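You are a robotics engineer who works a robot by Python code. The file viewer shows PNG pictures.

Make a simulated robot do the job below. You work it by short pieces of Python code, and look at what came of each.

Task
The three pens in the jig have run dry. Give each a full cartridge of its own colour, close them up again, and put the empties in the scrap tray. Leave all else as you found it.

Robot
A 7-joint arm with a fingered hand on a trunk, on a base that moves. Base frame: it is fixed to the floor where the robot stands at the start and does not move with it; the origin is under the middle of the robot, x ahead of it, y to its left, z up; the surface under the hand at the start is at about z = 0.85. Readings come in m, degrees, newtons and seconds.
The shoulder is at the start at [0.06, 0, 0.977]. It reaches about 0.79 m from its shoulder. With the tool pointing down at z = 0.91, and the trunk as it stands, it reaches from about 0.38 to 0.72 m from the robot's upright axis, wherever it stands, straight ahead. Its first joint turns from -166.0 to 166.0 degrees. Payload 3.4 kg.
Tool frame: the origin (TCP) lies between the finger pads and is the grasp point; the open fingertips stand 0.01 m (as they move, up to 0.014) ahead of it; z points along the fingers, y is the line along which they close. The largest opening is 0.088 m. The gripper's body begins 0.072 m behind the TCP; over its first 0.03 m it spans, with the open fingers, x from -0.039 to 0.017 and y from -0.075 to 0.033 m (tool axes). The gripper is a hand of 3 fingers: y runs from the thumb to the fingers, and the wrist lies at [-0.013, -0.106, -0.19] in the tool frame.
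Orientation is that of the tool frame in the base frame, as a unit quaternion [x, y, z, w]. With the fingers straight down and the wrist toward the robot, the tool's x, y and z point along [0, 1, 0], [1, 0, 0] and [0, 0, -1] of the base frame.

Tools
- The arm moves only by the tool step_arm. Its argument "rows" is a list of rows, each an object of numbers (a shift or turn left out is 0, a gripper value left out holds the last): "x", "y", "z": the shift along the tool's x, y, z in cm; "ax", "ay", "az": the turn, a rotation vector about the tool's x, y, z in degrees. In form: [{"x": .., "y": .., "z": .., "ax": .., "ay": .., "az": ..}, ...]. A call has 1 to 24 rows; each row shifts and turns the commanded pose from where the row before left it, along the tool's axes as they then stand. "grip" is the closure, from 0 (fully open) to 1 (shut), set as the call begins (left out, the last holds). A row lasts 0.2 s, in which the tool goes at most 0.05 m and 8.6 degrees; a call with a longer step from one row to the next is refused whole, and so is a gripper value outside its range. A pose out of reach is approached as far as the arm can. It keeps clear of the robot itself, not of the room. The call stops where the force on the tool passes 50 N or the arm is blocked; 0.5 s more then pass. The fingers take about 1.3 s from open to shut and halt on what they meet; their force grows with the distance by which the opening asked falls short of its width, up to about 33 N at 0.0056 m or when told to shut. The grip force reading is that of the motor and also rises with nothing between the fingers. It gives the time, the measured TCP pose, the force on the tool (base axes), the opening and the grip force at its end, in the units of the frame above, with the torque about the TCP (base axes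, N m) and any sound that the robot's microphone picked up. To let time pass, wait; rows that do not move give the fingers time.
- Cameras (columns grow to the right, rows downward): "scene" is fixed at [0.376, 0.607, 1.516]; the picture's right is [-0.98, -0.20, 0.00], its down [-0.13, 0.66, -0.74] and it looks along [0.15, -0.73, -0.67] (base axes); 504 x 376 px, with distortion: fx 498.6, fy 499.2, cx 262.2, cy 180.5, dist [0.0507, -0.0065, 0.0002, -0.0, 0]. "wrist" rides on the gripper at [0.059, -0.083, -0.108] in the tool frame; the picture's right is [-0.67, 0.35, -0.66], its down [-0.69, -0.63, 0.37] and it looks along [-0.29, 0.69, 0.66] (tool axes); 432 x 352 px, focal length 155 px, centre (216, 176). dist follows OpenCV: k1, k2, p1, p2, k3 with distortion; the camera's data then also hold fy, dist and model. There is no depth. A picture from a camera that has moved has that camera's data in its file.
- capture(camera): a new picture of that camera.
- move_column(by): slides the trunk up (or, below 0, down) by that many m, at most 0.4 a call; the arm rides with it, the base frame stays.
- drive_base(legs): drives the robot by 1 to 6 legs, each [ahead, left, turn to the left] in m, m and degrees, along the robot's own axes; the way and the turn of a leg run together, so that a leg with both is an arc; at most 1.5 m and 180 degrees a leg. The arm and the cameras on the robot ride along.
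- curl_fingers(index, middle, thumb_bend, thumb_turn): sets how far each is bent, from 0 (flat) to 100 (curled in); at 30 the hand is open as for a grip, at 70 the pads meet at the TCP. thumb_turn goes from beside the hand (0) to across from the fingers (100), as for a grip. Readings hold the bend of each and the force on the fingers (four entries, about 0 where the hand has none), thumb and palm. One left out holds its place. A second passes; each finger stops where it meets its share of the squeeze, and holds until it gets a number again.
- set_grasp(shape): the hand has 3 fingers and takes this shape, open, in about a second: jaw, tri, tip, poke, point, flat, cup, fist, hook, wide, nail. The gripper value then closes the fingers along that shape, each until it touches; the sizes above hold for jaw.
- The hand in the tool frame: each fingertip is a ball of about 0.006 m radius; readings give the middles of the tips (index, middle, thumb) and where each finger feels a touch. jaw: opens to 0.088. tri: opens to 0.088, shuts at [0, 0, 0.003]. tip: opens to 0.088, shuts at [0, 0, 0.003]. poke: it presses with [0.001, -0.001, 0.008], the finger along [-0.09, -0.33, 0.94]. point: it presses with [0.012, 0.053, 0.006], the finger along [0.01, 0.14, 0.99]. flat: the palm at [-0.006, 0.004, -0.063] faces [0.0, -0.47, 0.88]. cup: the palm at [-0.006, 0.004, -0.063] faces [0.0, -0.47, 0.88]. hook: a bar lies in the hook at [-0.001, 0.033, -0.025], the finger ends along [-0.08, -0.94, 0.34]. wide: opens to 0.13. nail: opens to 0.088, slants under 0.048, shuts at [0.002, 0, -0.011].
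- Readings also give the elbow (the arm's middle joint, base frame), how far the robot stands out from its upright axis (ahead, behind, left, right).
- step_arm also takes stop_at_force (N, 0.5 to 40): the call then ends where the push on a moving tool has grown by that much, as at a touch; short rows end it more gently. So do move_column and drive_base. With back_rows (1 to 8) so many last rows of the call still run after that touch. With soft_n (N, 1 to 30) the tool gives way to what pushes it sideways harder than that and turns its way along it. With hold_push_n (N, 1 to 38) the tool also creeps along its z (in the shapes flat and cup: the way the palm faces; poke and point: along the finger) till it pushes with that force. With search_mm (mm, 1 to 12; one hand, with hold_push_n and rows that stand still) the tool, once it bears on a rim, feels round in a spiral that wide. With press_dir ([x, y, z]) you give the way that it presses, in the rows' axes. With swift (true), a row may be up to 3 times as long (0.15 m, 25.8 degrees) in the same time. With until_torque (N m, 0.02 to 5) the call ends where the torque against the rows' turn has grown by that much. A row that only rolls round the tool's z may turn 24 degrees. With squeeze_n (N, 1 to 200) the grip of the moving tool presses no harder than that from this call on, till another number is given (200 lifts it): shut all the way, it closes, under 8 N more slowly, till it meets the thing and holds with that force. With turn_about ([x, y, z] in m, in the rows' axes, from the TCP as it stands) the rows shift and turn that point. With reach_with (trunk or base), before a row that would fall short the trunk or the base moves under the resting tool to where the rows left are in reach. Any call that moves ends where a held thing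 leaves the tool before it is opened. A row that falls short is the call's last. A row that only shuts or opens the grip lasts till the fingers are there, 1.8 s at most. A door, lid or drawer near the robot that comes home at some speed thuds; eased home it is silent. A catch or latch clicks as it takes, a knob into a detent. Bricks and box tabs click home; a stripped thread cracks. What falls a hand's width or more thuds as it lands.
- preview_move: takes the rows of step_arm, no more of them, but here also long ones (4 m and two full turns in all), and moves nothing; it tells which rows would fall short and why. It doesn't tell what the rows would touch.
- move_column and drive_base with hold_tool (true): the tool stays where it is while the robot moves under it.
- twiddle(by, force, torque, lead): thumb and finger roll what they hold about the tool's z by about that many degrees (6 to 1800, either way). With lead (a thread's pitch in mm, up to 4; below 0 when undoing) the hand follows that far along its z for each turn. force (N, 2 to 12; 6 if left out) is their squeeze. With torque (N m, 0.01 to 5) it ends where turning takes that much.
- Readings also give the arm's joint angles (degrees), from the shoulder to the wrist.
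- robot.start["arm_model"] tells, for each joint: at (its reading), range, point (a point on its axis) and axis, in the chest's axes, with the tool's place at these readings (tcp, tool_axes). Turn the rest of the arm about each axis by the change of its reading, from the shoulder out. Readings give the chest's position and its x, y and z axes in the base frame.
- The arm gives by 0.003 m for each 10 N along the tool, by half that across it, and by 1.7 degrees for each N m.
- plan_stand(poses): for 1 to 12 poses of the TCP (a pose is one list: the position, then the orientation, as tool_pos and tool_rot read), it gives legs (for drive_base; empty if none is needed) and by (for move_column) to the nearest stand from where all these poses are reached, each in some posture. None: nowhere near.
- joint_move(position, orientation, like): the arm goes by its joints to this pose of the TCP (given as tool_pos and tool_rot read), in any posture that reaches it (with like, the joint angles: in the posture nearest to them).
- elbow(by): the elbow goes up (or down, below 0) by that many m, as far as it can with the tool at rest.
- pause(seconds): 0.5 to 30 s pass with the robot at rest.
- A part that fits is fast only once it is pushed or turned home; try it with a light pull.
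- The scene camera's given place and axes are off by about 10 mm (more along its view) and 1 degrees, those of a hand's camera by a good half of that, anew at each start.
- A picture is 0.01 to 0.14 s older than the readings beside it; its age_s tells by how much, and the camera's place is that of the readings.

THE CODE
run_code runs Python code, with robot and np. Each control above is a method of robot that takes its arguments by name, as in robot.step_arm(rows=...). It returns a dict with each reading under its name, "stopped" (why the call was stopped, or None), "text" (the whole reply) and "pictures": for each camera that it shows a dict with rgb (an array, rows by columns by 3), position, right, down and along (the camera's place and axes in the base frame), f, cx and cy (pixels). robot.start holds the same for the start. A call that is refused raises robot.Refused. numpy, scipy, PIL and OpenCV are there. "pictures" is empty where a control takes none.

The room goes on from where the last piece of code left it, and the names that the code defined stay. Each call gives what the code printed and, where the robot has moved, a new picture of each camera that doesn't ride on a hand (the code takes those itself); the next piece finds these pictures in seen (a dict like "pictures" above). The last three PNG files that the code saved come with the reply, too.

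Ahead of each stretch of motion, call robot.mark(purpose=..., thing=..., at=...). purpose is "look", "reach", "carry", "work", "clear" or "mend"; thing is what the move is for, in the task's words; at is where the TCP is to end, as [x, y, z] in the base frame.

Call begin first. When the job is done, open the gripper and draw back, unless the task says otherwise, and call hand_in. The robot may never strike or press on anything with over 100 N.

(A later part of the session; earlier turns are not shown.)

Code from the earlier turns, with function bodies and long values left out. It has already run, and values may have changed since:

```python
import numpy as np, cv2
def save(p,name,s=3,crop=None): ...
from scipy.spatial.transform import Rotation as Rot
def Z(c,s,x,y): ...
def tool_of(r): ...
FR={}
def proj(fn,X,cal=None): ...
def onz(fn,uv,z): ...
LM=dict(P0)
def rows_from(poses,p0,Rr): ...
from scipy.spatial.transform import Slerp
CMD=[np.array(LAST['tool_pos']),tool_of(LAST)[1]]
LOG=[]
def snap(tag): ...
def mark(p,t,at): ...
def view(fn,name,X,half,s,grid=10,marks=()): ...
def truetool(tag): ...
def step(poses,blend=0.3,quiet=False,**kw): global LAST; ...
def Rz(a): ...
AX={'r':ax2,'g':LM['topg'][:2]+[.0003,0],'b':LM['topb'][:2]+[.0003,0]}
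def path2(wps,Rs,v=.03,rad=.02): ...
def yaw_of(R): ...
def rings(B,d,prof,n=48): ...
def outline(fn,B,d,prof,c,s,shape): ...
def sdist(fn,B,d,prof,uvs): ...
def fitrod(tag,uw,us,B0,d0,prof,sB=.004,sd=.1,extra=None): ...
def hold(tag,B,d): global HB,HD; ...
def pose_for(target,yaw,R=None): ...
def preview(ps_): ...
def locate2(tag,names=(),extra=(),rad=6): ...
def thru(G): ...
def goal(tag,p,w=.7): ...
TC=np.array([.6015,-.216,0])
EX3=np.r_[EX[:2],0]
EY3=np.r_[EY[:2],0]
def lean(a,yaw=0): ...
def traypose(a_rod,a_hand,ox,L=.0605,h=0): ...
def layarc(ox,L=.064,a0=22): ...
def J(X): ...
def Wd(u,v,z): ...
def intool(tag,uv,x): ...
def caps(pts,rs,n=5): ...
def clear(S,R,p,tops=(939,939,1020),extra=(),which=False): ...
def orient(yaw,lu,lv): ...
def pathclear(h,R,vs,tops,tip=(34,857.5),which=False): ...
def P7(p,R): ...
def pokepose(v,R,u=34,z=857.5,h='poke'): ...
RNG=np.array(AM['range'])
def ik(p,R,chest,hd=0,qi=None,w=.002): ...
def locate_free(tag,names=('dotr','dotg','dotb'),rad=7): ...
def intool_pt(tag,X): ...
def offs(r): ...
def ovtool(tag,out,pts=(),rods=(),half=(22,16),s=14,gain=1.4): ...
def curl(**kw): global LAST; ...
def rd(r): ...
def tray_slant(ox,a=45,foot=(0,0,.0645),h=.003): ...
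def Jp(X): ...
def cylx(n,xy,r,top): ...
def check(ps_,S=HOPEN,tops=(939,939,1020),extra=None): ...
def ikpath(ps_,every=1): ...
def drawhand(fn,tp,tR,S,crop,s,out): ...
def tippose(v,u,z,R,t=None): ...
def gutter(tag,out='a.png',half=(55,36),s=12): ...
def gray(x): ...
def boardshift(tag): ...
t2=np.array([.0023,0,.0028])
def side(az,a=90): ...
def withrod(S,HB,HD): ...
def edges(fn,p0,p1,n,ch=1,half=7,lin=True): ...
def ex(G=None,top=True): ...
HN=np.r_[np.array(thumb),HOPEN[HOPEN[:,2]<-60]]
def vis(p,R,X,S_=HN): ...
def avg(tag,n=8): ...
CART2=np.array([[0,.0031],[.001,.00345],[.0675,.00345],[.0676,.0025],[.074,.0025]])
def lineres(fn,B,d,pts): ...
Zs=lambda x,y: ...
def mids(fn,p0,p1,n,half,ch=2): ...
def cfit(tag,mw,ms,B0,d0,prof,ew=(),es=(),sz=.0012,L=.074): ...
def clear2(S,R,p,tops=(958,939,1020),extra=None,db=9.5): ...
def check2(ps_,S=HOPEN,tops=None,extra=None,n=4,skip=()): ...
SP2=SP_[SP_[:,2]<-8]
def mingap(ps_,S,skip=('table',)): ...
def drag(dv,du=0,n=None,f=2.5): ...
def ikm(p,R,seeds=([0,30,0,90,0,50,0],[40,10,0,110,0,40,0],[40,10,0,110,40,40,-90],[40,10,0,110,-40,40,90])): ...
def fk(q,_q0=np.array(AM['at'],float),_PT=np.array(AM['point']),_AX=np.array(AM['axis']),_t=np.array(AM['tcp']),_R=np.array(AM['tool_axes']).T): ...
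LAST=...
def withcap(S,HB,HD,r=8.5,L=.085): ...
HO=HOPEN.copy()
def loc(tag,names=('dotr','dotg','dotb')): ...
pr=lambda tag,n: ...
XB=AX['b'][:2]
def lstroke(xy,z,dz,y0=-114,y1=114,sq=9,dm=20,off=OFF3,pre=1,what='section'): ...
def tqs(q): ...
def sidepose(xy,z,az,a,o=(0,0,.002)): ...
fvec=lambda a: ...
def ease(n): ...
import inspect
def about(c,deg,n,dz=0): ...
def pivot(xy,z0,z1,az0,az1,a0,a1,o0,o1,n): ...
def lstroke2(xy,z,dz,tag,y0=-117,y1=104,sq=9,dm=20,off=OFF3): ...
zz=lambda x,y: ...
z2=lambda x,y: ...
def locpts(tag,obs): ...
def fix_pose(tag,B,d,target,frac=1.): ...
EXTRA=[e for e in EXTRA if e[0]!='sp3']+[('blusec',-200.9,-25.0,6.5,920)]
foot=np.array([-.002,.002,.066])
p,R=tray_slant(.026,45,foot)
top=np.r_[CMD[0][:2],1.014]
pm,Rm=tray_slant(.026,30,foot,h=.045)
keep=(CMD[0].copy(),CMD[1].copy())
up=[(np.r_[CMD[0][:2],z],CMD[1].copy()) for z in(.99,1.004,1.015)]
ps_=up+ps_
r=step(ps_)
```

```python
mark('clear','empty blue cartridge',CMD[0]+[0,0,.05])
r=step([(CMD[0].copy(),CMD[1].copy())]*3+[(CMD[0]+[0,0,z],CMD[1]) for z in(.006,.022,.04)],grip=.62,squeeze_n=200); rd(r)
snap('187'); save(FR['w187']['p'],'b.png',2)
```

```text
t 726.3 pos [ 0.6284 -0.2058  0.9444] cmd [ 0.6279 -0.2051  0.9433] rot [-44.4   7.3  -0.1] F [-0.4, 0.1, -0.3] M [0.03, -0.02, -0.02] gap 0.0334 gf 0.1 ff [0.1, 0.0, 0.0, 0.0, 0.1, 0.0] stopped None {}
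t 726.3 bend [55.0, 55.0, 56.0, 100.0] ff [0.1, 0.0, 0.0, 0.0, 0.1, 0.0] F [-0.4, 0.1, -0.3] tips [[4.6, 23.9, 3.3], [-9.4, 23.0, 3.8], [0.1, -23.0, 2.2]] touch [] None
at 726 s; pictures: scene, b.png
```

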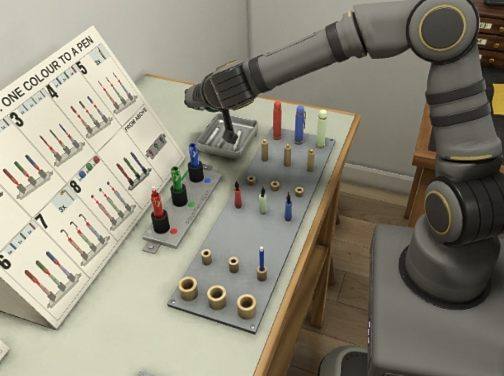

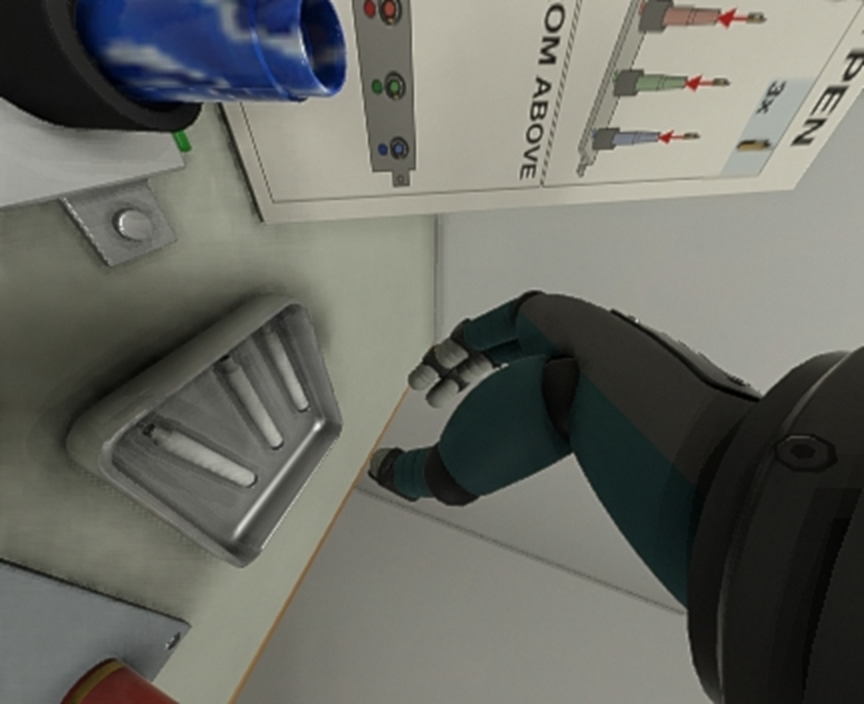

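```python
def ypl(R):
    z=R[:,2]; x=R[:,0]; zj=np.array([z@EX3,z@EY3,z[2]]); return round(yaw_of(R)),np.round(np.degrees(np.arcsin(-zj[:2]))).tolist()
for i,r in enumerate(LOG):
    if r.get('shape') in('poke','nail','point'):
        tp,tR=tool_of(r); t=np.array(r['fingertips'])
        print(i,r['clock'],r['shape'],'tcp',np.round(Jp(tp)),'tip',np.round(Jp(tp+tR@t[0]),1),ypl(tR),'F',r['wrist_force'],[r['finger forces'][k] for k in(0,1,4)],np.round(t*1000).astype(int).tolist() if r['shape']=='nail' else '',(r['stopped'] or '')[:20])
```

```text
218 476.9 poke tcp [ 34. -63. 869.] tip [ 36.  -64.2 866.8] (-70, [7.0, -0.0]) F [-0.9, 0.7, -0.2] [0.0, 0.1, 0.0]  
219 480.2 poke tcp [ 33. -11. 860.] tip [ 33.6  -7.6 858.5] (-70, [7.0, -0.0]) F [0.4, -0.1, -0.3] [0.0, 0.0, 0.0]  
220 482.4 poke tcp [ 36. -53. 859.] tip [ 37.6 -48.8 857.4] (-70, [5.0, -0.0]) F [0.3, 0.6, -0.9] [0.0, 0.0, 0.1]  
221 483.9 poke tcp [ 41. -48. 858.] tip [ 41.7 -47.1 856.1] (-70, [4.0, 0.0]) F [-0.3, 0.1, 2.0] [2.2, 0.0, 0.1]  stopped in row 5: th
222 485.6 poke tcp [ 39. -29. 860.] tip [ 40.3 -31.8 857.4] (-70, [4.0, 0.0]) F [0.4, -1.6, 3.1] [2.9, 0.0, 0.0]  
223 488.8 poke tcp [ 39.  36. 859.] tip [ 40.3  34.6 857.1] (-70, [4.0, -0.0]) F [1.2, -0.2, 3.4] [3.4, 0.0, 0.0]  
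224 492.0 poke tcp [ 39.  97. 860.] tip [ 40.   98.1 858.8] (-70, [5.0, -0.0]) F [0.3, -0.5, -0.4] [0.0, 0.0, 0.0]  
225 495.5 poke tcp [ 43.  56. 860.] tip [ 44.1  57.2 858. ] (-70, [5.0, -0.0]) F [0.4, 0.2, 0.0] [0.3, 0.0, 0.0]  
226 498.4 poke tcp [ 44. 110. 858.] tip [ 44.7 111.5 857. ] (-70, [5.0, -0.0]) F [-0.9, -0.4, 1.8] [1.1, 0.1, 0.0]  
227 500.2 poke tcp [ 39. 115. 860.] tip [ 40.8 115.9 855.9] (-70, [5.0, -0.0]) F [-1.8, 0.3, 2.2] [3.2, 0.0, 0.1]  
228 501.0 poke tcp [ 40. 116. 860.] tip [ 42.2 117.  855.6] (-70, [5.0, -0.0]) F [-0.4, -0.6, 0.5] [1.4, 0.1, 0.0]  
229 503.6 poke tcp [ 42. 158. 864.] tip [ 44.3 159.7 862. ] (-70, [4.0, 0.0]) F [0.6, -2.4, 11.5] [11.0, 0.1, 0.0]  
230 505.1 poke tcp [ 44. 169. 865.] tip [ 46.1 169.6 862.1] (-69, [4.0, -0.0]) F [0.5, -1.0, -0.2] [0.0, 0.0, 0.0]  
231 507.7 poke tcp [ 11. 157. 866.] tip [ 13.1 157.4 862.1] (-69, [4.0, -0.0]) F [-0.6, 0.0, 0.3] [0.0, 0.0, 0.0]  
232 509.9 poke tcp [ 41. 153. 861.] tip [ 43.3 153.5 857.2] (-70, [4.0, -0.0]) F [-0.5, -0.4, -0.9] [0.0, 0.0, 0.1]  
233 512.0 poke tcp [ 18. 151. 860.] tip [ 20.7 151.8 856.8] (-70, [4.0, -0.0]) F [-0.3, 0.0, -0.1] [0.1, 0.0, 0.0]  
234 516.6 poke tcp [ 14. 136. 901.] tip [ 13.9 138.9 897.4] (9, [-0.0, -0.0]) F [-0.5, -0.6, -0.2] [0.1, 0.0, 0.0]  
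235 521.9 nail tcp [ 13. 136. 870.] tip [ 27.3 140.8 880.8] (9, [-0.0, 0.0]) F [-0.5, -1.4, 1.1] [0.1, 0.1, 0.0] [[2, 15, -10], [-7, -3, -40], [1, -16, -12]] 
236 524.8 nail tcp [ 14. 137. 845.] tip [ 27.7 140.6 856.4] (9, [-0.0, -0.0]) F [0.0, 0.2, 1.3] [1.3, 0.0, 0.0] [[1, 15, -12], [-7, -3, -40], [1, -16, -12]] stopped in row 10: t
237 525.8 nail tcp [ 13. 137. 845.] tip [ 27.4 140.7 856.7] (9, [-0.0, -0.0]) F [0.0, -0.3, 2.9] [3.3, 0.1, 0.0] [[1, 15, -12], [-7, -3, -40], [1, -16, -12]] 
238 527.0 nail tcp [ 14. 137. 845.] tip [ 19.  140.5 856.1] (9, [-0.0, -0.0]) F [0.4, -0.6, 1.4] [2.5, 0.0, 1.5] [[3, 6, -11], [-7, -3, -40], [1, -10, -12]] 
239 528.5 nail tcp [ 14. 135. 868.] tip [ 19.6 139.  878.7] (9, [-0.0, 0.0]) F [0.5, 0.0, 0.9] [3.5, 0.1, 3.4] [[3, 6, -11], [-8, -4, -46], [2, -8, -12]] 
240 533.6 nail tcp [  -1.   61. 1005.] tip [   6.6   70.7 1002.1] (-16, [13.0, 77.0]) F [0.5, -0.2, -0.2] [2.9, 0.0, 2.9] [[3, 6, -11], [-7, -2, -48], [2, -9, -13]] 
241 535.0 nail tcp [ -1.  63. 993.] tip [  7.3  71.2 992.9] (-17, [21.0, 63.0]) F [-0.1, -0.3, 0.1] [3.3, 0.1, 3.2] [[3, 5, -10], [-7, -2, -48], [4, -7, -11]] 
242 536.2 nail tcp [ -0.  61. 983.] tip [  8.2  68.9 983.3] (-17, [21.0, 63.0]) F [-0.1, 0.4, 0.2] [3.3, 0.1, 3.2] [[3, 5, -10], [-7, -2, -48], [4, -7, -11]] 
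243 538.3 nail tcp [ -2.  63. 951.] tip [  6.6  71.2 950.5] (-17, [21.0, 63.0]) F [0.1, 0.1, -0.3] [3.5, 0.1, 3.4] [[3, 5, -10], [-7, -2, -48], [4, -7, -11]] 
244 539.6 nail tcp [ -2.  63. 951.] tip [ 18.5  65.6 952.5] (-17, [21.0, 63.0]) F [-0.8, 0.2, 0.2] [0.0, 0.0, 0.0] [[0, 18, -10], [-7, -2, -39], [2, -20, -11]] 
245 543.9 nail tcp [-106.  109.  956.] tip [-90.3 117.4 965.9] (25, [0.0, -0.0]) F [-0.5, 0.4, -0.2] [0.1, 0.0, 0.0] [[0, 18, -10], [-7, -2, -39], [2, -20, -11]] 
253 558.2 poke tcp [ -5.  -2. 998.] tip [ -2.4   0.  995.3] (25, [-4.0, 4.0]) F [-0.7, 0.6, -0.3] [0.1, 0.0, 0.1]  
254 563.0 poke tcp [ 32. -52. 874.] tip [ 32.8 -51.4 871.2] (-67, [14.0, -7.0]) F [1.3, 0.6, 0.3] [0.0, 0.0, 0.1]  
255 565.1 poke tcp [ 31. -52. 864.] tip [ 32.6 -50.  862.1] (-67, [14.0, -7.0]) F [0.5, 0.0, 2.1] [1.8, 0.0, 0.0]  stopped in row 6: th
256 566.8 poke tcp [ 30. -27. 866.] tip [ 31.7 -27.  862.7] (-67, [14.0, -7.0]) F [-0.3, -0.2, 0.5] [0.1, 0.0, 0.0]  
257 571.5 poke tcp [   1.  -67. 1040.] tip [  -1.6  -64.3 1038.7] (0, [0.0, 0.0]) F [0.3, 0.6, 0.3] [0.0, 0.0, 0.0]
at 726 s; pictures: none, as the robot has not moved
```

```python
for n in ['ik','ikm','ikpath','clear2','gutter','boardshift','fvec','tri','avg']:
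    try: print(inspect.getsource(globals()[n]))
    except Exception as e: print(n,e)
print(HN,SP2,t2,CART2)
```

```text
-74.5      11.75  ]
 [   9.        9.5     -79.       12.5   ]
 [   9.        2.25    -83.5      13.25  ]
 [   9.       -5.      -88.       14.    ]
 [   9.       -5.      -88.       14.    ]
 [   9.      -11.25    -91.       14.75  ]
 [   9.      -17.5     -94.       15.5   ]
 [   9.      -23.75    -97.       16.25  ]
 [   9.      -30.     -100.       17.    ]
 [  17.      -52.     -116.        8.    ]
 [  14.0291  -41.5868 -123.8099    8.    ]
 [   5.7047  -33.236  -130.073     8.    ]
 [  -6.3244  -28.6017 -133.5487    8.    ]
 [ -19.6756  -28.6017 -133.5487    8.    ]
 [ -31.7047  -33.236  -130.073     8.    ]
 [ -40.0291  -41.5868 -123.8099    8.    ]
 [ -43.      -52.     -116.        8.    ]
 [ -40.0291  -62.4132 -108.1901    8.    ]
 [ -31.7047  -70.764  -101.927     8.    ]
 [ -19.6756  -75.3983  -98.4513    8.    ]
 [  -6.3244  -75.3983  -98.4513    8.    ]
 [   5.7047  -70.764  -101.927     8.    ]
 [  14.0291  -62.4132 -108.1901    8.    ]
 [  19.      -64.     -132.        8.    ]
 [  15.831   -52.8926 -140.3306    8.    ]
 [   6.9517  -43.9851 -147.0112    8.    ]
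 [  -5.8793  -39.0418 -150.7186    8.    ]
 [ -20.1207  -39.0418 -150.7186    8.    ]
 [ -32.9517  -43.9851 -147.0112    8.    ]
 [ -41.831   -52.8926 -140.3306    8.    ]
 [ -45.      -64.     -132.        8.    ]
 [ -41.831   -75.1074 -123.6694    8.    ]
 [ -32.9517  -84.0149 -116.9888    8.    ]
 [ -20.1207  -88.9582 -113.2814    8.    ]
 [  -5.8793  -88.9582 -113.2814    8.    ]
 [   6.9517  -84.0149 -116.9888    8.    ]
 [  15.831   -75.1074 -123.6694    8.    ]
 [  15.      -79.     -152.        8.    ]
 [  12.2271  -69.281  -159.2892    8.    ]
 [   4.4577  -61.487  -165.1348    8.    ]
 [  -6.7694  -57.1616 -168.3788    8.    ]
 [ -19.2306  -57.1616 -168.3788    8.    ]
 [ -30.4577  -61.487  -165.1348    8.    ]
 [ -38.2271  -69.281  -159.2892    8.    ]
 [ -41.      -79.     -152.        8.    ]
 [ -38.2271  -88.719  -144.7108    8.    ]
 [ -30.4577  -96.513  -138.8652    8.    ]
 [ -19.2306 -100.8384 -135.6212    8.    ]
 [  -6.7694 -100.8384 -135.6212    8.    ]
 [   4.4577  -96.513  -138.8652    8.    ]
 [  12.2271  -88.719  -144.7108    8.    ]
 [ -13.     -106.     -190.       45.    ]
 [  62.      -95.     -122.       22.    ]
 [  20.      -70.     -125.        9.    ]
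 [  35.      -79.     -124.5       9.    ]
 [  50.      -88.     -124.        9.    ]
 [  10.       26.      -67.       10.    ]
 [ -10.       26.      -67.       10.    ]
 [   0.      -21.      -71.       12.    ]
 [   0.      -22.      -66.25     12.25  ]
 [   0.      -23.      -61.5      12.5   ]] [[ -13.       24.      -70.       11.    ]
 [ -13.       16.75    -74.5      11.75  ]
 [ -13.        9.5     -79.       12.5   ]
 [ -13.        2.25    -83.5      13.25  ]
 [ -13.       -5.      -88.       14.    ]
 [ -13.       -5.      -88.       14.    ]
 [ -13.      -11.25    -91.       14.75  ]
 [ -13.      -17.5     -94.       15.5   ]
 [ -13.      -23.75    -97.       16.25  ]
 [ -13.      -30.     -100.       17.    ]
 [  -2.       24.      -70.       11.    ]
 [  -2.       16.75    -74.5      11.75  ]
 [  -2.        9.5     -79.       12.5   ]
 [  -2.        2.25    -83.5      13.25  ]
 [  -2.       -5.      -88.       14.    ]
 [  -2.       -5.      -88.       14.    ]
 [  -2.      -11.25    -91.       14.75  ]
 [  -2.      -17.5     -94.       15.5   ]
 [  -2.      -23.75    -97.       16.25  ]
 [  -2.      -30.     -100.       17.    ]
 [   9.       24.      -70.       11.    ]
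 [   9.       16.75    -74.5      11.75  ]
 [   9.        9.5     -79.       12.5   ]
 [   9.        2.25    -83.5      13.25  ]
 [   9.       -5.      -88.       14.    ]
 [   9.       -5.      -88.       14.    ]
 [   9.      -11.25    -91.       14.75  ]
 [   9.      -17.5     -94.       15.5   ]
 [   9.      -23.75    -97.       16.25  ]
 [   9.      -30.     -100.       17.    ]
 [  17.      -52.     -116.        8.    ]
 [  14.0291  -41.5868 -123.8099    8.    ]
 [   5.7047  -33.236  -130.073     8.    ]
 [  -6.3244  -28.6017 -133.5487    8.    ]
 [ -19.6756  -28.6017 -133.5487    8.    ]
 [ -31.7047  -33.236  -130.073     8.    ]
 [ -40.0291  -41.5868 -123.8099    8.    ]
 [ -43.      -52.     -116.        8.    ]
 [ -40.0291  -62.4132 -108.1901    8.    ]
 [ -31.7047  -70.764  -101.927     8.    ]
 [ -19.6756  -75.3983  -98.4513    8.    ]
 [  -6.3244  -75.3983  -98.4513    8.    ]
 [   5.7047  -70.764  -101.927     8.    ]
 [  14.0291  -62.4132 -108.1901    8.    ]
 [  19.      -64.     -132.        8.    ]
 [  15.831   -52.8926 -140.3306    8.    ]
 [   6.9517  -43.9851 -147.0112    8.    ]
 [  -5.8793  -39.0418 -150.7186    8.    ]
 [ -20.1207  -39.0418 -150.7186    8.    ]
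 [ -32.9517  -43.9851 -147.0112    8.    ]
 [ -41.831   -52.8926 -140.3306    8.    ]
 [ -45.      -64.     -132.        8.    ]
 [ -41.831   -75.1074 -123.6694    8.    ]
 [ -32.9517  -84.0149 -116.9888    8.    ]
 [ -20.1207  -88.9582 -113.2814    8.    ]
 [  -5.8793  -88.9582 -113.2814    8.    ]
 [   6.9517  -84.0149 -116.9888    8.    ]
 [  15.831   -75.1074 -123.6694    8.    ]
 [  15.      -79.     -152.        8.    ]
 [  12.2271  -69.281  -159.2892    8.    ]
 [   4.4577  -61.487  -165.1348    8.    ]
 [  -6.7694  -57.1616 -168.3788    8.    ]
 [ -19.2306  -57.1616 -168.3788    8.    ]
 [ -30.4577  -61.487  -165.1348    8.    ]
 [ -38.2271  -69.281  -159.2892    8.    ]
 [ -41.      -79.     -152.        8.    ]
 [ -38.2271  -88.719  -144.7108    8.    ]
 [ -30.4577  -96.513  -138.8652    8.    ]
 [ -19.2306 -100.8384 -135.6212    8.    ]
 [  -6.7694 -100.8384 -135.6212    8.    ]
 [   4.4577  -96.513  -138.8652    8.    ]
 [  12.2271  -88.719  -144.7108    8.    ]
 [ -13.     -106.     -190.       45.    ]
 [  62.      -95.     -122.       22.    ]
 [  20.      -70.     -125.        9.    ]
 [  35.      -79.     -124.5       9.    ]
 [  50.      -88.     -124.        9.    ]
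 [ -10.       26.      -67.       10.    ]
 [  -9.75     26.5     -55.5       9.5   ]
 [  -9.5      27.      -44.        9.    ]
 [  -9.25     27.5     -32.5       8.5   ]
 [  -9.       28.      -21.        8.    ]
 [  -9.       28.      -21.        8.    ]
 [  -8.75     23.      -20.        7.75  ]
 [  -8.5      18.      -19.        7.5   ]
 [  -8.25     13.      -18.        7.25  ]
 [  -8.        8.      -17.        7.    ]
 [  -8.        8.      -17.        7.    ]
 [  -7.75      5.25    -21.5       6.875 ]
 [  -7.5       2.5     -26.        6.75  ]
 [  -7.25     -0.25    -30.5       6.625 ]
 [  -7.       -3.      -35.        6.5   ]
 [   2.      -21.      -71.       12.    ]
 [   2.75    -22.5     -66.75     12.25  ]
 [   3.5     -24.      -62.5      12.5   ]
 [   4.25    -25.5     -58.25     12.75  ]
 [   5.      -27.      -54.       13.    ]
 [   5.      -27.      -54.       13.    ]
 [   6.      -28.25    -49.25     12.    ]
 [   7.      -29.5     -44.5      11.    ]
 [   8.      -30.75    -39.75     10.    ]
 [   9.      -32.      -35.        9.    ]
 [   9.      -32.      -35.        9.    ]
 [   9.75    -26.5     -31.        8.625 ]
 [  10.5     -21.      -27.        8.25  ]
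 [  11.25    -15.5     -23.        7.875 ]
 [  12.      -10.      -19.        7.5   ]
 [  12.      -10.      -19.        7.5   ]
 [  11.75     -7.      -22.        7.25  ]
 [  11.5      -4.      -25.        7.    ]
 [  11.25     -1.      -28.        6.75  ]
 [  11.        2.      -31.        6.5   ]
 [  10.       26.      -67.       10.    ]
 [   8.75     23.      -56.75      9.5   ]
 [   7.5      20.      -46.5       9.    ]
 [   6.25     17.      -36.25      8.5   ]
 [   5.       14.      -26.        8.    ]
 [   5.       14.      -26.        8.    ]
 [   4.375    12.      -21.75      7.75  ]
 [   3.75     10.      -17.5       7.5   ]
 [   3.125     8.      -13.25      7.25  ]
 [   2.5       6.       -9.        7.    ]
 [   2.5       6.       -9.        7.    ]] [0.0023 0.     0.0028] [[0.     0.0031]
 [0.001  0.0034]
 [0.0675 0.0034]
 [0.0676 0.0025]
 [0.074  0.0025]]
at 726 s; pictures: none, as the robot has not moved
```

```python
XG=np.array(AX['g'][:2]); ch=np.array(LAST['chest position'])
print(RNG)
for a in(-90,-73):
  for az in (-130,-110,-95,-80,-65,-50,-35,-20,0,20):
    out=[]
    for z in (.955,1.0):
        p,R=sidepose(XG,z,az,a,(.002,0,-.009))
        q,e=ikm(p,R,seeds=([0,30,0,90,0,50,0],[40,10,0,110,0,40,0],[40,10,0,110,40,40,-90],[40,10,0,110,-40,40,90],[-116,-25,-121,105,0,40,90],[-116,-25,-121,105,90,40,-30]))
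        out.append((np.round(q).astype(int).tolist(),round(e,1)))
    p,R=sidepose(XG,.955,az,a,(.002,0,-.009))
    c=clear2(HN,R,Jp(p),[958,939,939]); m=sorted((v[0],k,v[1]) for k,v in c.items() if k!='pen1')[:2]
    print(a,az,out[0],out[1][1],m)
```

```text
[[-164.  164.]
 [ -84.  118.]
 [-147.  147.]
 [   2.  147.]
 [-164.  164.]
 [-115.  115.]
 [-172.  172.]]
-90 -130 ([-21, 48, 0, 85, 102, -102, 44], np.float64(0.0)) 0.0 [(1.1, 'pen0', [-3, -36, -44]), (18.5, 'ring1', [-13, -106, -190])]
-90 -110 ([-21, 36, -1, 107, 88, -88, 53], np.float64(0.0)) 0.0 [(12.8, 'pen0', [-3, -36, -44]), (13.9, 'ring2', [-13, -106, -190])]
-90 -95 ([-18, 28, -1, 121, 72, -79, 61], np.float64(0.0)) 0.0 [(-16.7, 'cb', [-13, -106, -190]), (14.6, 'hr', [-13, -106, -190])]
-90 -80 ([-11, 22, 0, 131, 51, -73, 70], np.float64(0.0)) 0.0 [(-9.7, 'cb', [-13, -106, -190]), (14.2, 'redsec', [-13, -11, -91])]
-90 -65 ([0, 19, 2, 137, 25, -69, 79], np.float64(0.0)) 0.0 [(-2.8, 'grnsec', [-33, -44, -147]), (-1.4, 'blusec', [-13, -106, -190])]
-90 -50 ([15, 18, 6, 138, -3, -67, 90], np.float64(0.0)) 0.0 [(-24.3, 'blusec', [-13, -106, -190]), (-5.1, 'grnsec', [-41, -79, -152])]
-90 -35 ([22, 21, 2, 133, 149, 67, -78], np.float64(0.0)) 0.0 [(-2.9, 'redsec', [-32, -71, -102]), (-2.4, 'pen2', [-10, 26, -67])]
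-90 -20 ([25, 26, -2, 124, 126, 72, -66], np.float64(0.0)) 0.0 [(-10.8, 'pen2', [-13, 17, -74]), (-0.0, 'tp2', [-13, -106, -190])]
-90 0 ([34, 36, 4, 106, 101, 79, -54], np.float64(0.0)) 0.0 [(-12.2, 'pen2', [-13, 2, -84]), (-11.6, 'tp1', [-13, -106, -190])]
-90 20 ([37, 49, 8, 84, 82, 89, -42], np.float64(0.0)) 0.0 [(-2.9, 'pen2', [-13, -18, -94]), (24.7, 'redcap', [-13, -106, -190])]
-73 -130 ([-19, 41, 2, 85, 110, -96, 29], np.float64(0.0)) 0.0 [(1.5, 'pen0', [-3, -36, -44]), (52.9, 'sock1', [2, -9, -12])]
-73 -110 ([-17, 28, 4, 107, 97, -80, 34], np.float64(0.0)) 0.0 [(12.9, 'pen0', [-3, -36, -44]), (39.6, 'redsec', [-13, 24, -70])]
-73 -95 ([-17, 20, 0, 120, 83, -67, 38], np.float64(0.0)) 0.0 [(24.4, 'cb', [-13, -106, -190]), (25.5, 'pen0', [-1, -33, -37])]
-73 -80 ([-11, 13, 0, 131, 63, -56, 46], np.float64(0.0)) 0.0 [(26.2, 'cb', [-13, -106, -190]), (30.8, 'redsec', [-13, -5, -88])]
-73 -65 ([-2, 8, 1, 137, 35, -46, 60], np.float64(0.0)) 0.0 [(19.1, 'grnsec', [-42, -53, -140]), (21.4, 'redsec', [-40, -42, -124])]
-73 -50 ([13, 7, 5, 138, -2, -42, 80], np.float64(0.0)) 0.0 [(12.9, 'redsec', [-40, -62, -108]), (13.3, 'grnsec', [-42, -75, -124])]
-73 -35 ([20, 11, 1, 133, 143, 45, -79], np.float64(0.0)) 0.0 [(10.6, 'pen2', [-13, 24, -70]), (18.3, 'redsec', [-32, -71, -102])]
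-73 -20 ([29, 17, 3, 124, 116, 53, -65], np.float64(0.0)) 0.0 [(8.5, 'pen2', [-13, 24, -70]), (35.9, 'redsec', [-32, -71, -102])]
-73 0 ([32, 28, 1, 107, 92, 68, -54], np.float64(0.0)) 0.0 [(9.7, 'pen2', [-13, 10, -79]), (30.0, 'redcap', [-13, -106, -190])]
-73 20 ([35, 41, 6, 85, 74, 82, -46], np.float64(0.0)) 0.0 [(14.1, 'pen2', [-13, -18, -94]), (38.9, 'redcap', [-13, -106, -190])]
at 726 s; pictures: none, as the robot has not moved
```

```python
TOPS=[958,939,939]
Rq=orient(-68,14,-7)
for v in (-115,-95,-70,-50,-30,-10,10,30,50,70,90,110,130,150,170):
    best=None
    p,R=tippose(v,31.5,857.2,Rq,t2)
    c=clear2(SP2,R,Jp(p),TOPS); m=sorted((x[0],k,x[1]) for k,x in c.items() if k not in('table','jig','tab'))[:3]
    w=p+R@np.array([-.013,-.106,-.19])
    print(v,m,'wrist d %.3f'%np.linalg.norm(w-np.array([.17,.03,.974])))
# where is the green cartridge now
avg('187',4)
view('w187','a.png',Wd(.029,-.098,.8535),25,14,marks=[Wd(.029,-.098,.8535),Wd(.029,-.09,.8535),Wd(.024,-.0965,.86)])
view('s187','b.png',Wd(.029,-.05,.8535),25,14,marks=[Wd(.029,v,.8535) for v in(-.098,-.06,-.024)])
boardshift('187')
```

```text
-115 [(2.5, 'tray', [-9, 28, -21]), (11.1, 'board', [10, 26, -67]), (17.3, 'sock2', [9, -32, -35])] wrist d 0.513
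-95 [(11.1, 'board', [10, 26, -67]), (13.3, 'sock2', [9, -32, -35]), (18.0, 'pen2', [5, -27, -54])] wrist d 0.513
-70 [(11.1, 'board', [10, 26, -67]), (11.6, 'sock2', [-7, 0, -30]), (17.0, 'pen2', [-13, -18, -94])] wrist d 0.514
-50 [(9.9, 'sock2', [-8, 8, -17]), (11.1, 'board', [10, 26, -67]), (15.7, 'pen2', [-8, 8, -17])] wrist d 0.516
-30 [(11.1, 'board', [10, 26, -67]), (13.3, 'sock1', [9, -32, -35]), (15.8, 'sock2', [-9, 23, -20])] wrist d 0.518
-10 [(11.1, 'board', [10, 26, -67]), (14.8, 'sock1', [-7, -3, -35]), (17.9, 'pen1', [-13, -24, -97])] wrist d 0.521
10 [(9.5, 'sock1', [-8, 8, -17]), (9.6, 'pen0', [-20, -75, -98]), (11.1, 'board', [10, 26, -67])] wrist d 0.525
30 [(8.6, 'pen0', [-20, -75, -98]), (11.1, 'board', [10, 26, -67]), (12.8, 'sock1', [-8, 13, -18])] wrist d 0.530
50 [(10.0, 'pen0', [-13, -30, -100]), (11.1, 'board', [10, 26, -67]), (13.9, 'sock0', [9, -32, -35])] wrist d 0.535
70 [(9.5, 'pen0', [-13, -30, -100]), (11.1, 'board', [10, 26, -67]), (11.6, 'sock0', [-7, 0, -30])] wrist d 0.541
90 [(9.9, 'sock0', [-8, 8, -17]), (11.1, 'board', [10, 26, -67]), (15.7, 'pen0', [-8, 8, -17])] wrist d 0.548
110 [(11.1, 'board', [10, 26, -67]), (15.8, 'sock0', [-9, 23, -20]), (21.6, 'pen0', [-9, 23, -20])] wrist d 0.555
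130 [(11.1, 'board', [10, 26, -67]), (24.2, 'sock0', [-9, 28, -21]), (30.0, 'pen0', [-9, 28, -21])] wrist d 0.563
150 [(11.1, 'board', [10, 26, -67]), (38.3, 'sock0', [-9, 28, -21]), (42.8, 'pen0', [-13, 24, -70])] wrist d 0.572
170 [(11.1, 'board', [10, 26, -67]), (54.8, 'sock0', [-10, 27, -44]), (58.2, 'pen0', [-13, 24, -70])] wrist d 0.581
a.png w187 (68, 54, 118, 104) 14
b.png s187 (153, 157, 203, 207) 14
board px [-4.8 -0.4] [-3.9 -0.2]
at 726 s; pictures: a.png, b.png
```

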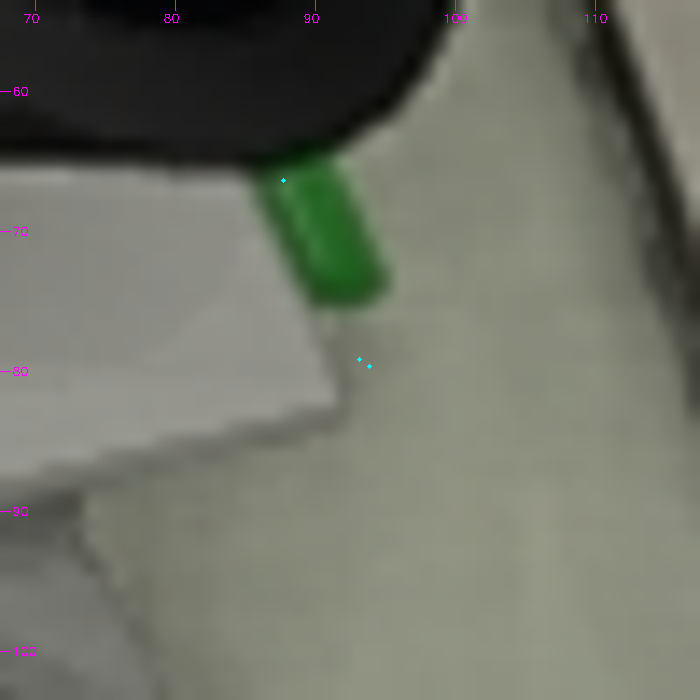

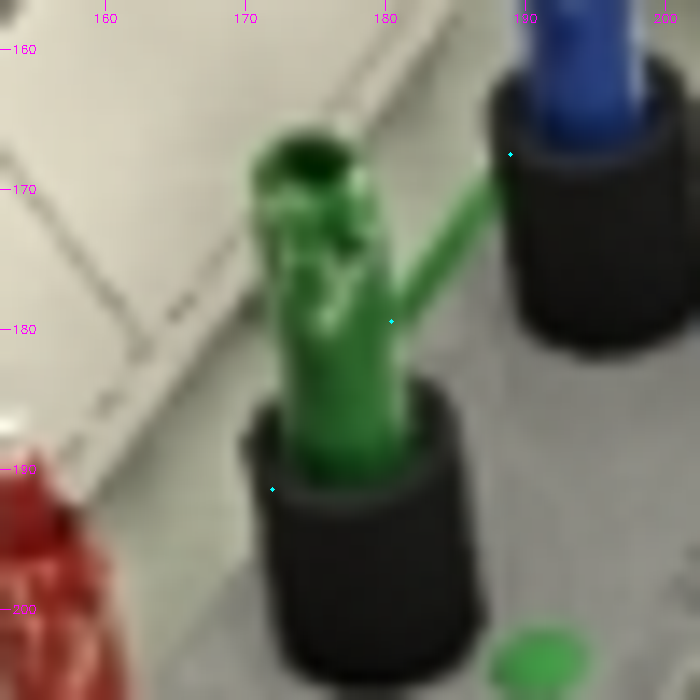

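```python
p1,R1=tippose(-109,31.5,874,Rq,t2)
pa=CMD[0]+[0,0,.035]
pb,_=tippose(-125,28,965,Rq,t2)
pc,_=tippose(-112,31.5,915,Rq,t2)
Rmid=Slerp([0,1],Rot.from_matrix([CMD[1],Rq]))([.15,.9]).as_matrix()
ps_=path2([pa,pb,pc,p1],[Rmid[0],Rmid[1],Rq,Rq],v=.025,rad=.02)
print(len(ps_),max(np.linalg.norm([q['ax'],q['ay'],q['az']]) for q in rows_from(ps_,*CMD)))
check2(ps_,SP2,n=6)
for q,Q in ps_[::2]:
    c=clear2(SP2,Q,Jp(q),TOPS); print(np.round(Jp(q)),ypl(Q),sorted((x[0],k,x[1]) for k,x in c.items())[:2])
preview(ps_)
```

```text
24 9.901900127117427
[(19.3, 'board', [10, 26, -67], 23), (20.1, 'tray', [-9, 28, -21], 23), (20.7, 'pen2', [9, -32, -35], 22), (21.9, 'sock2', [9, -32, -35], 23), (26.4, 'jig', [2, 6, -9], 23), (27.1, 'table', [2, 6, -9], 23)]
[  13. -192.  946.] (-1, [0.0, 45.0]) [(51.0, 'redsec', [62, -95, -122]), (57.9, 'board', [-9, 28, -21])]
[  13. -192.  955.] (-4, [2.0, 43.0]) [(62.1, 'redsec', [62, -95, -122]), (62.4, 'board', [-9, 28, -21])]
[  13. -190.  968.] (-8, [5.0, 40.0]) [(68.6, 'board', [-9, 28, -21]), (77.1, 'pen2', [62, -95, -122])]
[  16. -177.  976.] (-18, [9.0, 34.0]) [(70.8, 'board', [-9, 28, -21]), (77.9, 'pen2', [9, -32, -35])]
[  20. -159.  973.] (-33, [15.0, 22.0]) [(66.0, 'board', [10, 26, -67]), (66.5, 'pen2', [9, -32, -35])]
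[  24. -139.  969.] (-49, [17.0, 8.0]) [(60.4, 'pen2', [10, -21, -27]), (62.6, 'board', [10, 26, -67])]
[  27. -124.  956.] (-62, [15.0, -2.0]) [(50.6, 'pen2', [10, -21, -27]), (57.6, 'board', [10, 26, -67])]
[  29. -118.  937.] (-65, [15.0, -4.0]) [(36.8, 'pen2', [10, -26, -31]), (48.0, 'board', [10, 26, -67])]
[  30. -114.  918.] (-67, [14.0, -7.0]) [(26.3, 'pen2', [9, -32, -35]), (39.4, 'board', [10, 26, -67])]
[  30. -112.  902.] (-68, [14.0, -7.0]) [(21.3, 'pen2', [9, -32, -35]), (31.4, 'board', [10, 26, -67])]
[  30. -111.  889.] (-68, [14.0, -7.0]) [(20.9, 'pen2', [9, -32, -35]), (24.9, 'board', [10, 26, -67])]
[  30. -110.  880.] (-68, [14.0, -7.0]) [(20.5, 'board', [10, 26, -67]), (20.7, 'pen2', [9, -32, -35])]
every row is in reach
fingertips at the last pose, as now bent (base frame): [[0.668, -0.148, 0.869], [0.654, -0.151, 0.871], [0.654, -0.105, 0.879]]
at 726 s; pictures: scene
```

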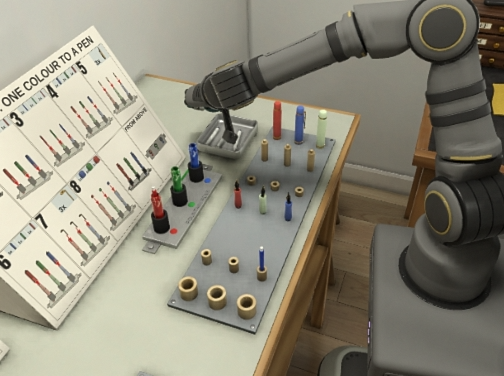

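```python
from scipy.ndimage import gaussian_filter1d
def flow(wps,Rs,v=.035,w=8.0,sm=.25,nmax=24,slow=1.):
    """smooth path through waypoints (corners rounded), timed by shift and turn together"""
    P=np.array([CMD[0]]+[np.array(x,float) for x in wps]); RR=Rot.from_matrix([CMD[1]]+list(Rs))
    m=np.array([max(np.linalg.norm(P[i+1]-P[i])/v,np.degrees((RR[i].inv()*RR[i+1]).magnitude())/w,1e-3) for i in range(len(P)-1)]); s=np.r_[0,np.cumsum(m)]
    h=.02; pad=int(4*sm*2/h)+1; t=np.r_[[0]*pad,np.arange(0,s[-1],h),[s[-1]]*pad]
    X=np.c_[[np.interp(t,s,P[:,k]) for k in range(3)]].T; q=Slerp(s,RR)(np.clip(t,0,s[-1])).as_quat()
    for i in range(1,len(q)):
        if q[i]@q[i-1]<0: q[i]*=-1
    X=gaussian_filter1d(X,sm*2/h,axis=0,mode='nearest'); q=gaussian_filter1d(q,sm*2/h,axis=0,mode='nearest'); Q=Rot.from_quat(q)
    d=np.r_[0,np.cumsum(np.maximum(np.linalg.norm(np.diff(X,axis=0),axis=1)/v,np.degrees((Q[:-1].inv()*Q[1:]).magnitude())/w)+1e-9)]
    n=int(min(nmax,np.ceil((d[-1]+2.5)*slow))); wt=np.ones(n); 
    if n>=6: wt[0]=.3; wt[1]=.7; wt[-1]=.25; wt[-2]=.55; wt[-3]=.85
    elif n>=3: wt[0]=.6; wt[-1]=.5
    u=np.cumsum(wt)/wt.sum()*d[-1]; idx=np.clip(np.searchsorted(d,u),0,len(d)-1)
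    out=[(X[i],Q[i].as_matrix()) for i in idx[:-1]]+[(P[-1],np.array(Rs[-1]))]
    rw=rows_from(out,*CMD); print('rows',n,'max turn %.1f shift %.1f'%(max(np.linalg.norm([x['ax'],x['ay'],x['az']]) for x in rw),max(np.linalg.norm([x['x'],x['y'],x['z']]) for x in rw)))
    return out
mark('mend','dropped green cartridge: push it out from behind the jig',p1)
ps_=flow([pa,pb,pc,p1],[Rmid[0],Rmid[1],Rq,Rq],v=.025)
g=check2(ps_,SP2,n=3); assert g>15
LAST=robot.set_grasp(shape='poke'); LOG.append(LAST)
r=step(ps_); rd(r)
snap('188'); loc('188')
tp,tR=truetool('188'); print('tip',Jp(tp+tR@np.array(LAST['fingertips'][0])),Jp(tp+tR@t2))
save(FR['w188']['p'],'b.png',2); gutter('188')
```

```text
rows 15 max turn 8.0 shift 2.4
[(19.3, 'board', [10, 26, -67], 14), (20.1, 'tray', [-9, 28, -21], 14), (20.7, 'pen2', [9, -32, -35], 14)]
t 731.4 pos [ 0.6587 -0.1286  0.8758] cmd [ 0.6585 -0.1278  0.8767] rot [  0.7  16.6 -67.7] F [0.1, -0.5, -1.0] M [0.0, -0.02, 0.01] gap 0.0 gf 0.1 ff [0.1, 0.0, 0.0, 0.0, 0.1, 0.0] stopped None {}
t 731.4 bend [71.0, 93.0, 100.0, 100.0] ff [0.1, 0.0, 0.0, 0.0, 0.1, 0.0] F [0.1, -0.5, -1.0] tips [[2.3, 0.6, 2.2], [-7.1, -2.6, -39.2], [5.1, -1.9, -35.0]] touch [] None 
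[] tip [  32.3073 -110.7637  873.1523] [  31.9546 -110.1412  872.6961]
a.png w188 (148, 175, 258, 247) 12
at 731 s; pictures: scene, b.png, a.png
```

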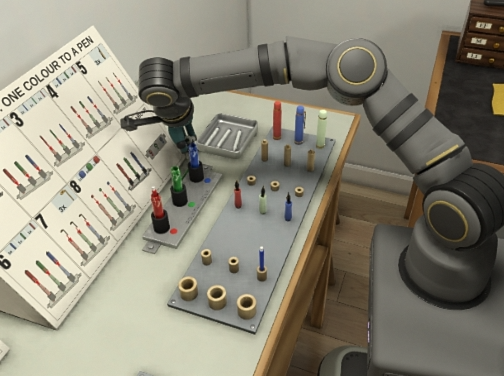

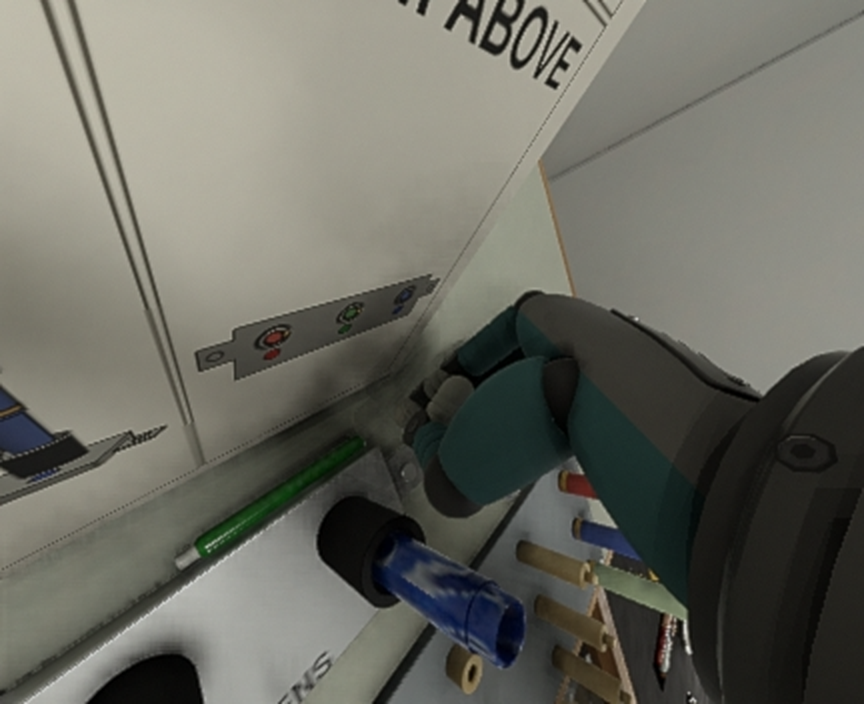

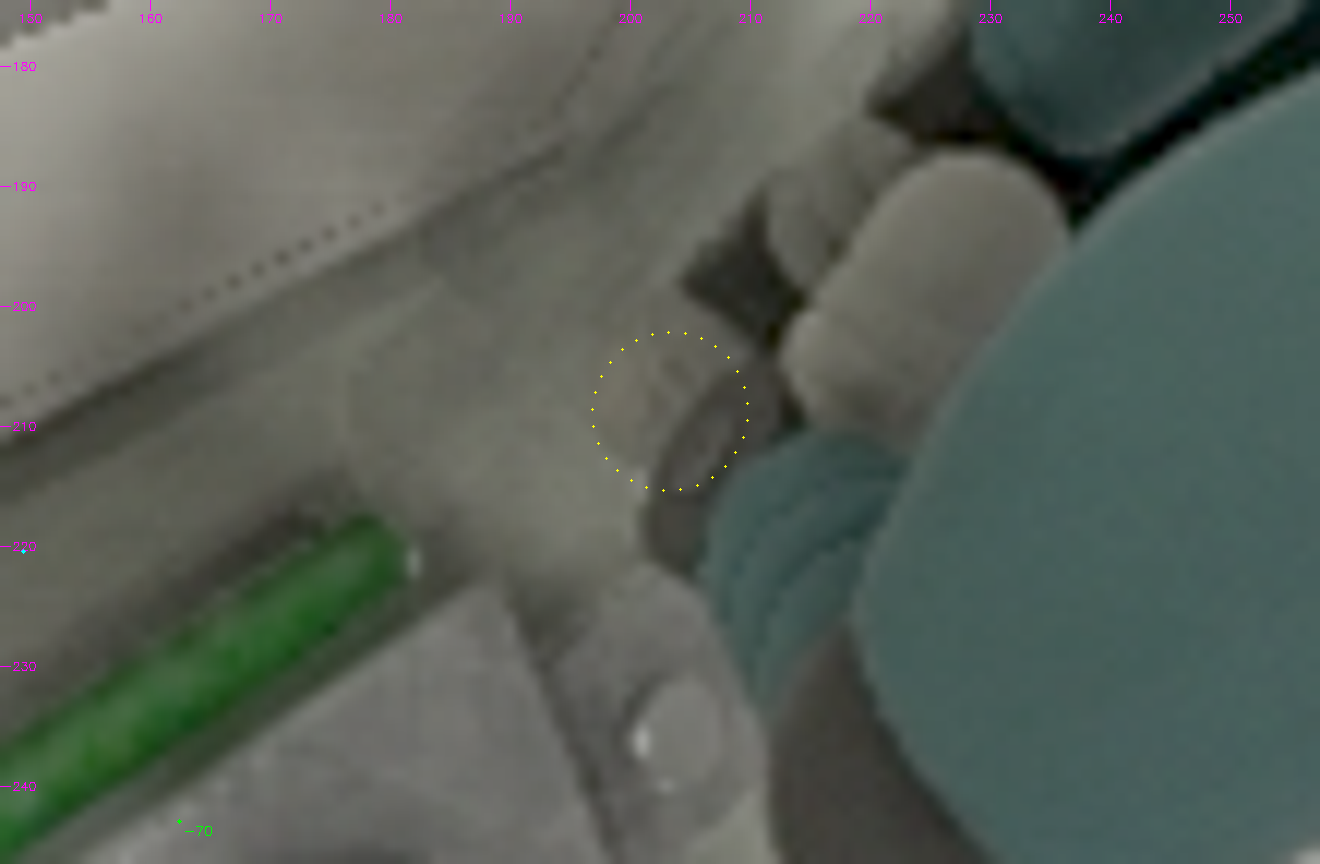

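```python
for n in ['jscrew2','tp1','tp2','tp3','sr1']: print(n,np.round(proj('w188',LM[n])[0],1),np.round(Jp(LM[n]),1))
c=(148,175); zz=lambda x,y:Z(c,12,x,y)
print('screw',zz(682,735))
for nm,(x,y),z in [('corner',(485,583),.86),('edge',(100,850),.86),('flat',(398,548),.8535),('mid',(20,805),.8535),('board',(20,445),.851),('board',(560,148),.851)]:
    print(nm,np.round(Jp(onz('w188',zz(x,y),z)),1))
for nm,(x,y),z in [('neck',(178,563),.8535),('should',(200,548),.8535),('edge',(30,698),.86),('board',(0,585),.851)]:
    print(nm,np.round(Jp(onz('w188',(x/2-.25,y/2-.25),z)),1))
```

```text
jscrew2 [202.2 236.3] [  -1.  -110.2  853.5]
tp1 [296.4 289.7] [-106.2 -169.8  906.5]
tp2 [305.6 320.8] [-154.1 -169.6  906.5]
tp3 [314.  349.4] [-201.9 -169.4  906.5]
sr1 [235.3 336.7] [-105.9  -93.7  869.2]
screw (204.33333333333334, 235.75)
corner [ 23.8 -97.6 860. ]
edge [ 24.4 -64.7 860. ]
flat [ 27.7 -95.1 853.5]
mid [ 27.7 -63.  853.5]
board [ 49.3 -73.3 851. ]
board [  49.7 -124.8  851. ]
neck [ 28.5 -22.  853.5]
should [ 28.5 -28.2 853.5]
edge [ 23.5  10.  860. ]
board [ 49.5   7.  851. ]
at 731 s; pictures: none, as the robot has not moved
```

```python
tp_=lambda v,u,z,R=None: tippose(v,u,z,Rq if R is None else R,t2)
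mark('mend','dropped green cartridge: push it out from behind the jig',tp_(-35,31,857)[0])
ps_=[tp_(-109,31.3,866),tp_(-108,31.2,859.5),tp_(-105,31.2,857.3)]+[tp_(v,31.2,857.2) for v in(-98,-88,-76,-62,-48,-38)]
r=step(ps_,stop_at_force=3.5); rd(r)
snap('189'); loc('189')
tp,tR=truetool('189'); print('tip',Jp(tp+tR@np.array(LAST['fingertips'][0])),Jp(tp+tR@t2))
save(FR['w189']['p'],'b.png',2); gutter('189')
```

```text
t 733.6 pos [ 0.6625 -0.1096  0.8606] cmd [ 0.6611 -0.1094  0.8603] rot [  0.7  16.6 -67.7] F [0.1, 0.2, 1.1] M [0.02, -0.02, -0.01] gap 0.0 gf 0.1 ff [0.3, 0.0, 0.1, 0.0, 0.1, 0.0] stopped stopped in row 6: the force on the tool changed by as much as was asked; the commanded pose now lies on the row's line, as far along as the tool got {}
t 733.6 bend [71.0, 93.0, 100.0, 100.0] ff [0.3, 0.0, 0.1, 0.0, 0.1, 0.0] F [0.1, 0.2, 1.1] tips [[1.8, 1.2, 2.4], [-7.1, -2.6, -39.2], [5.1, -1.9, -35.0]] touch [] stopped in row 6: the force on the tool changed by as much as was asked; the commanded pose now lies on the row's line, as far along as the tool got 
[] tip [ 32.6724 -92.1152 857.7266] [ 32.6122 -90.7761 857.4961]
a.png w189 (146, 174, 256, 246) 12
at 734 s; pictures: scene, b.png, a.png
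```

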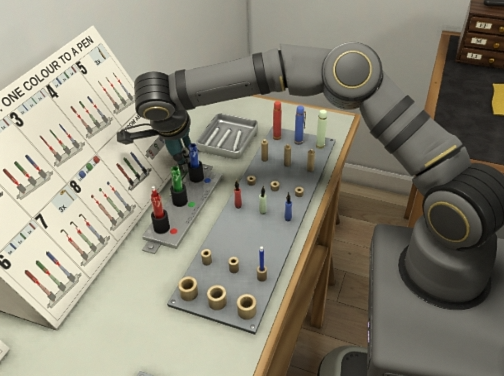

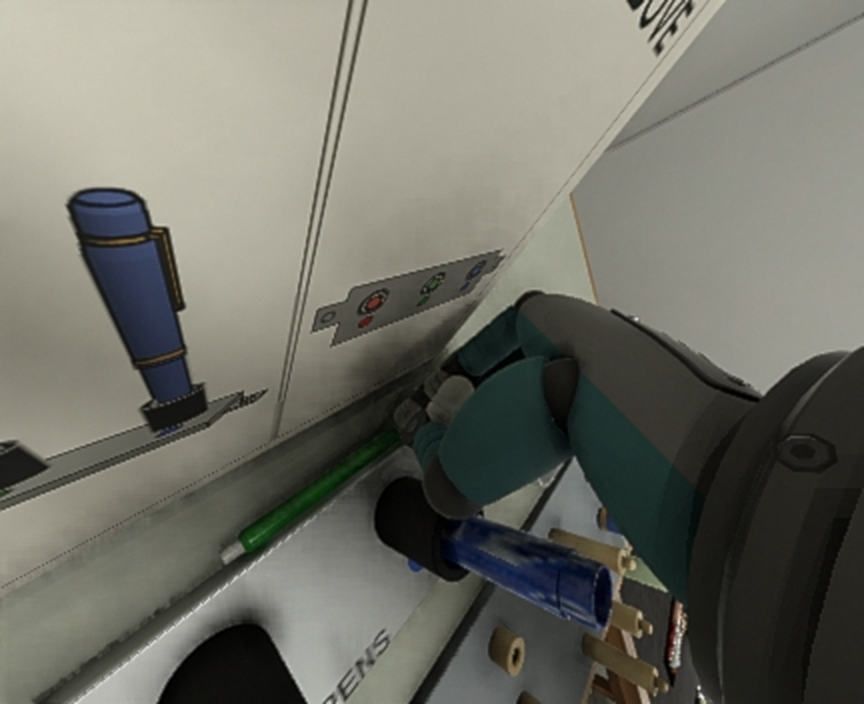

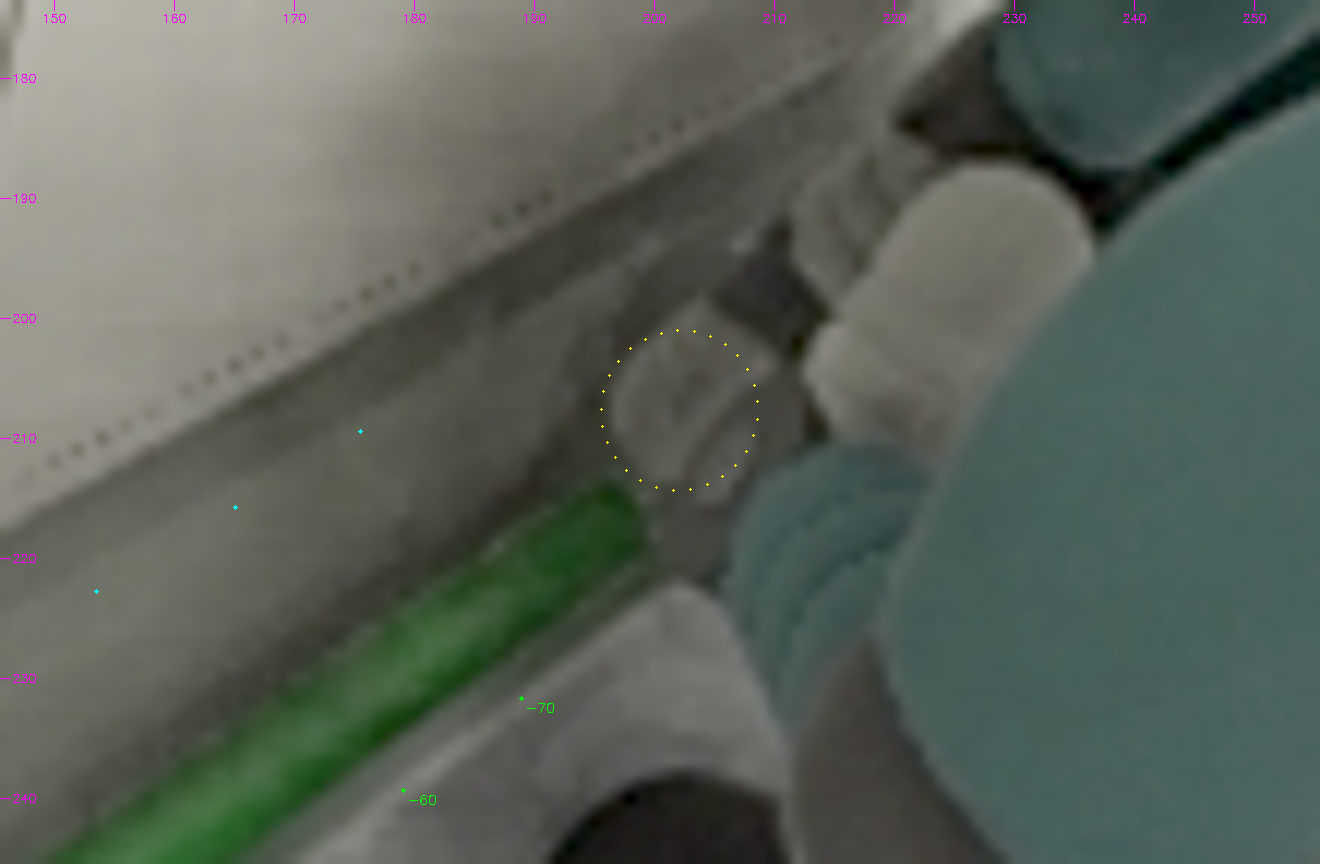

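```python
ps_=[tp_(v,30.3,857.4) for v in(-87,-78,-66,-52,-38,-28)]
r=step(ps_,stop_at_force=4); rd(r)
snap('190'); loc('190')
tp,tR=truetool('190'); print('tip',Jp(tp+tR@np.array(LAST['fingertips'][0])),Jp(tp+tR@t2))
save(FR['w190']['p'],'b.png',2); gutter('190')
```

```text
t 736.7 pos [ 0.6712 -0.0485  0.8603] cmd [ 0.6707 -0.0476  0.8604] rot [  0.7  16.6 -67.7] F [-0.1, -0.3, 0.6] M [0.01, 0.01, -0.01] gap 0.0 gf 0.0 ff [0.2, 0.0, 0.1, 0.0, 0.0, 0.0] stopped None {}
t 736.7 bend [71.0, 93.0, 100.0, 100.0] ff [0.2, 0.0, 0.1, 0.0, 0.0, 0.0] F [-0.1, -0.3, 0.6] tips [[2.6, 0.1, 2.0], [-7.1, -2.6, -39.2], [5.1, -1.9, -35.0]] touch [] None 
[] tip [ 31.7522 -29.1489 857.8932] [ 31.2536 -29.0747 857.1961]
a.png w190 (146, 174, 256, 246) 12
at 737 s; pictures: scene, b.png, a.png
```

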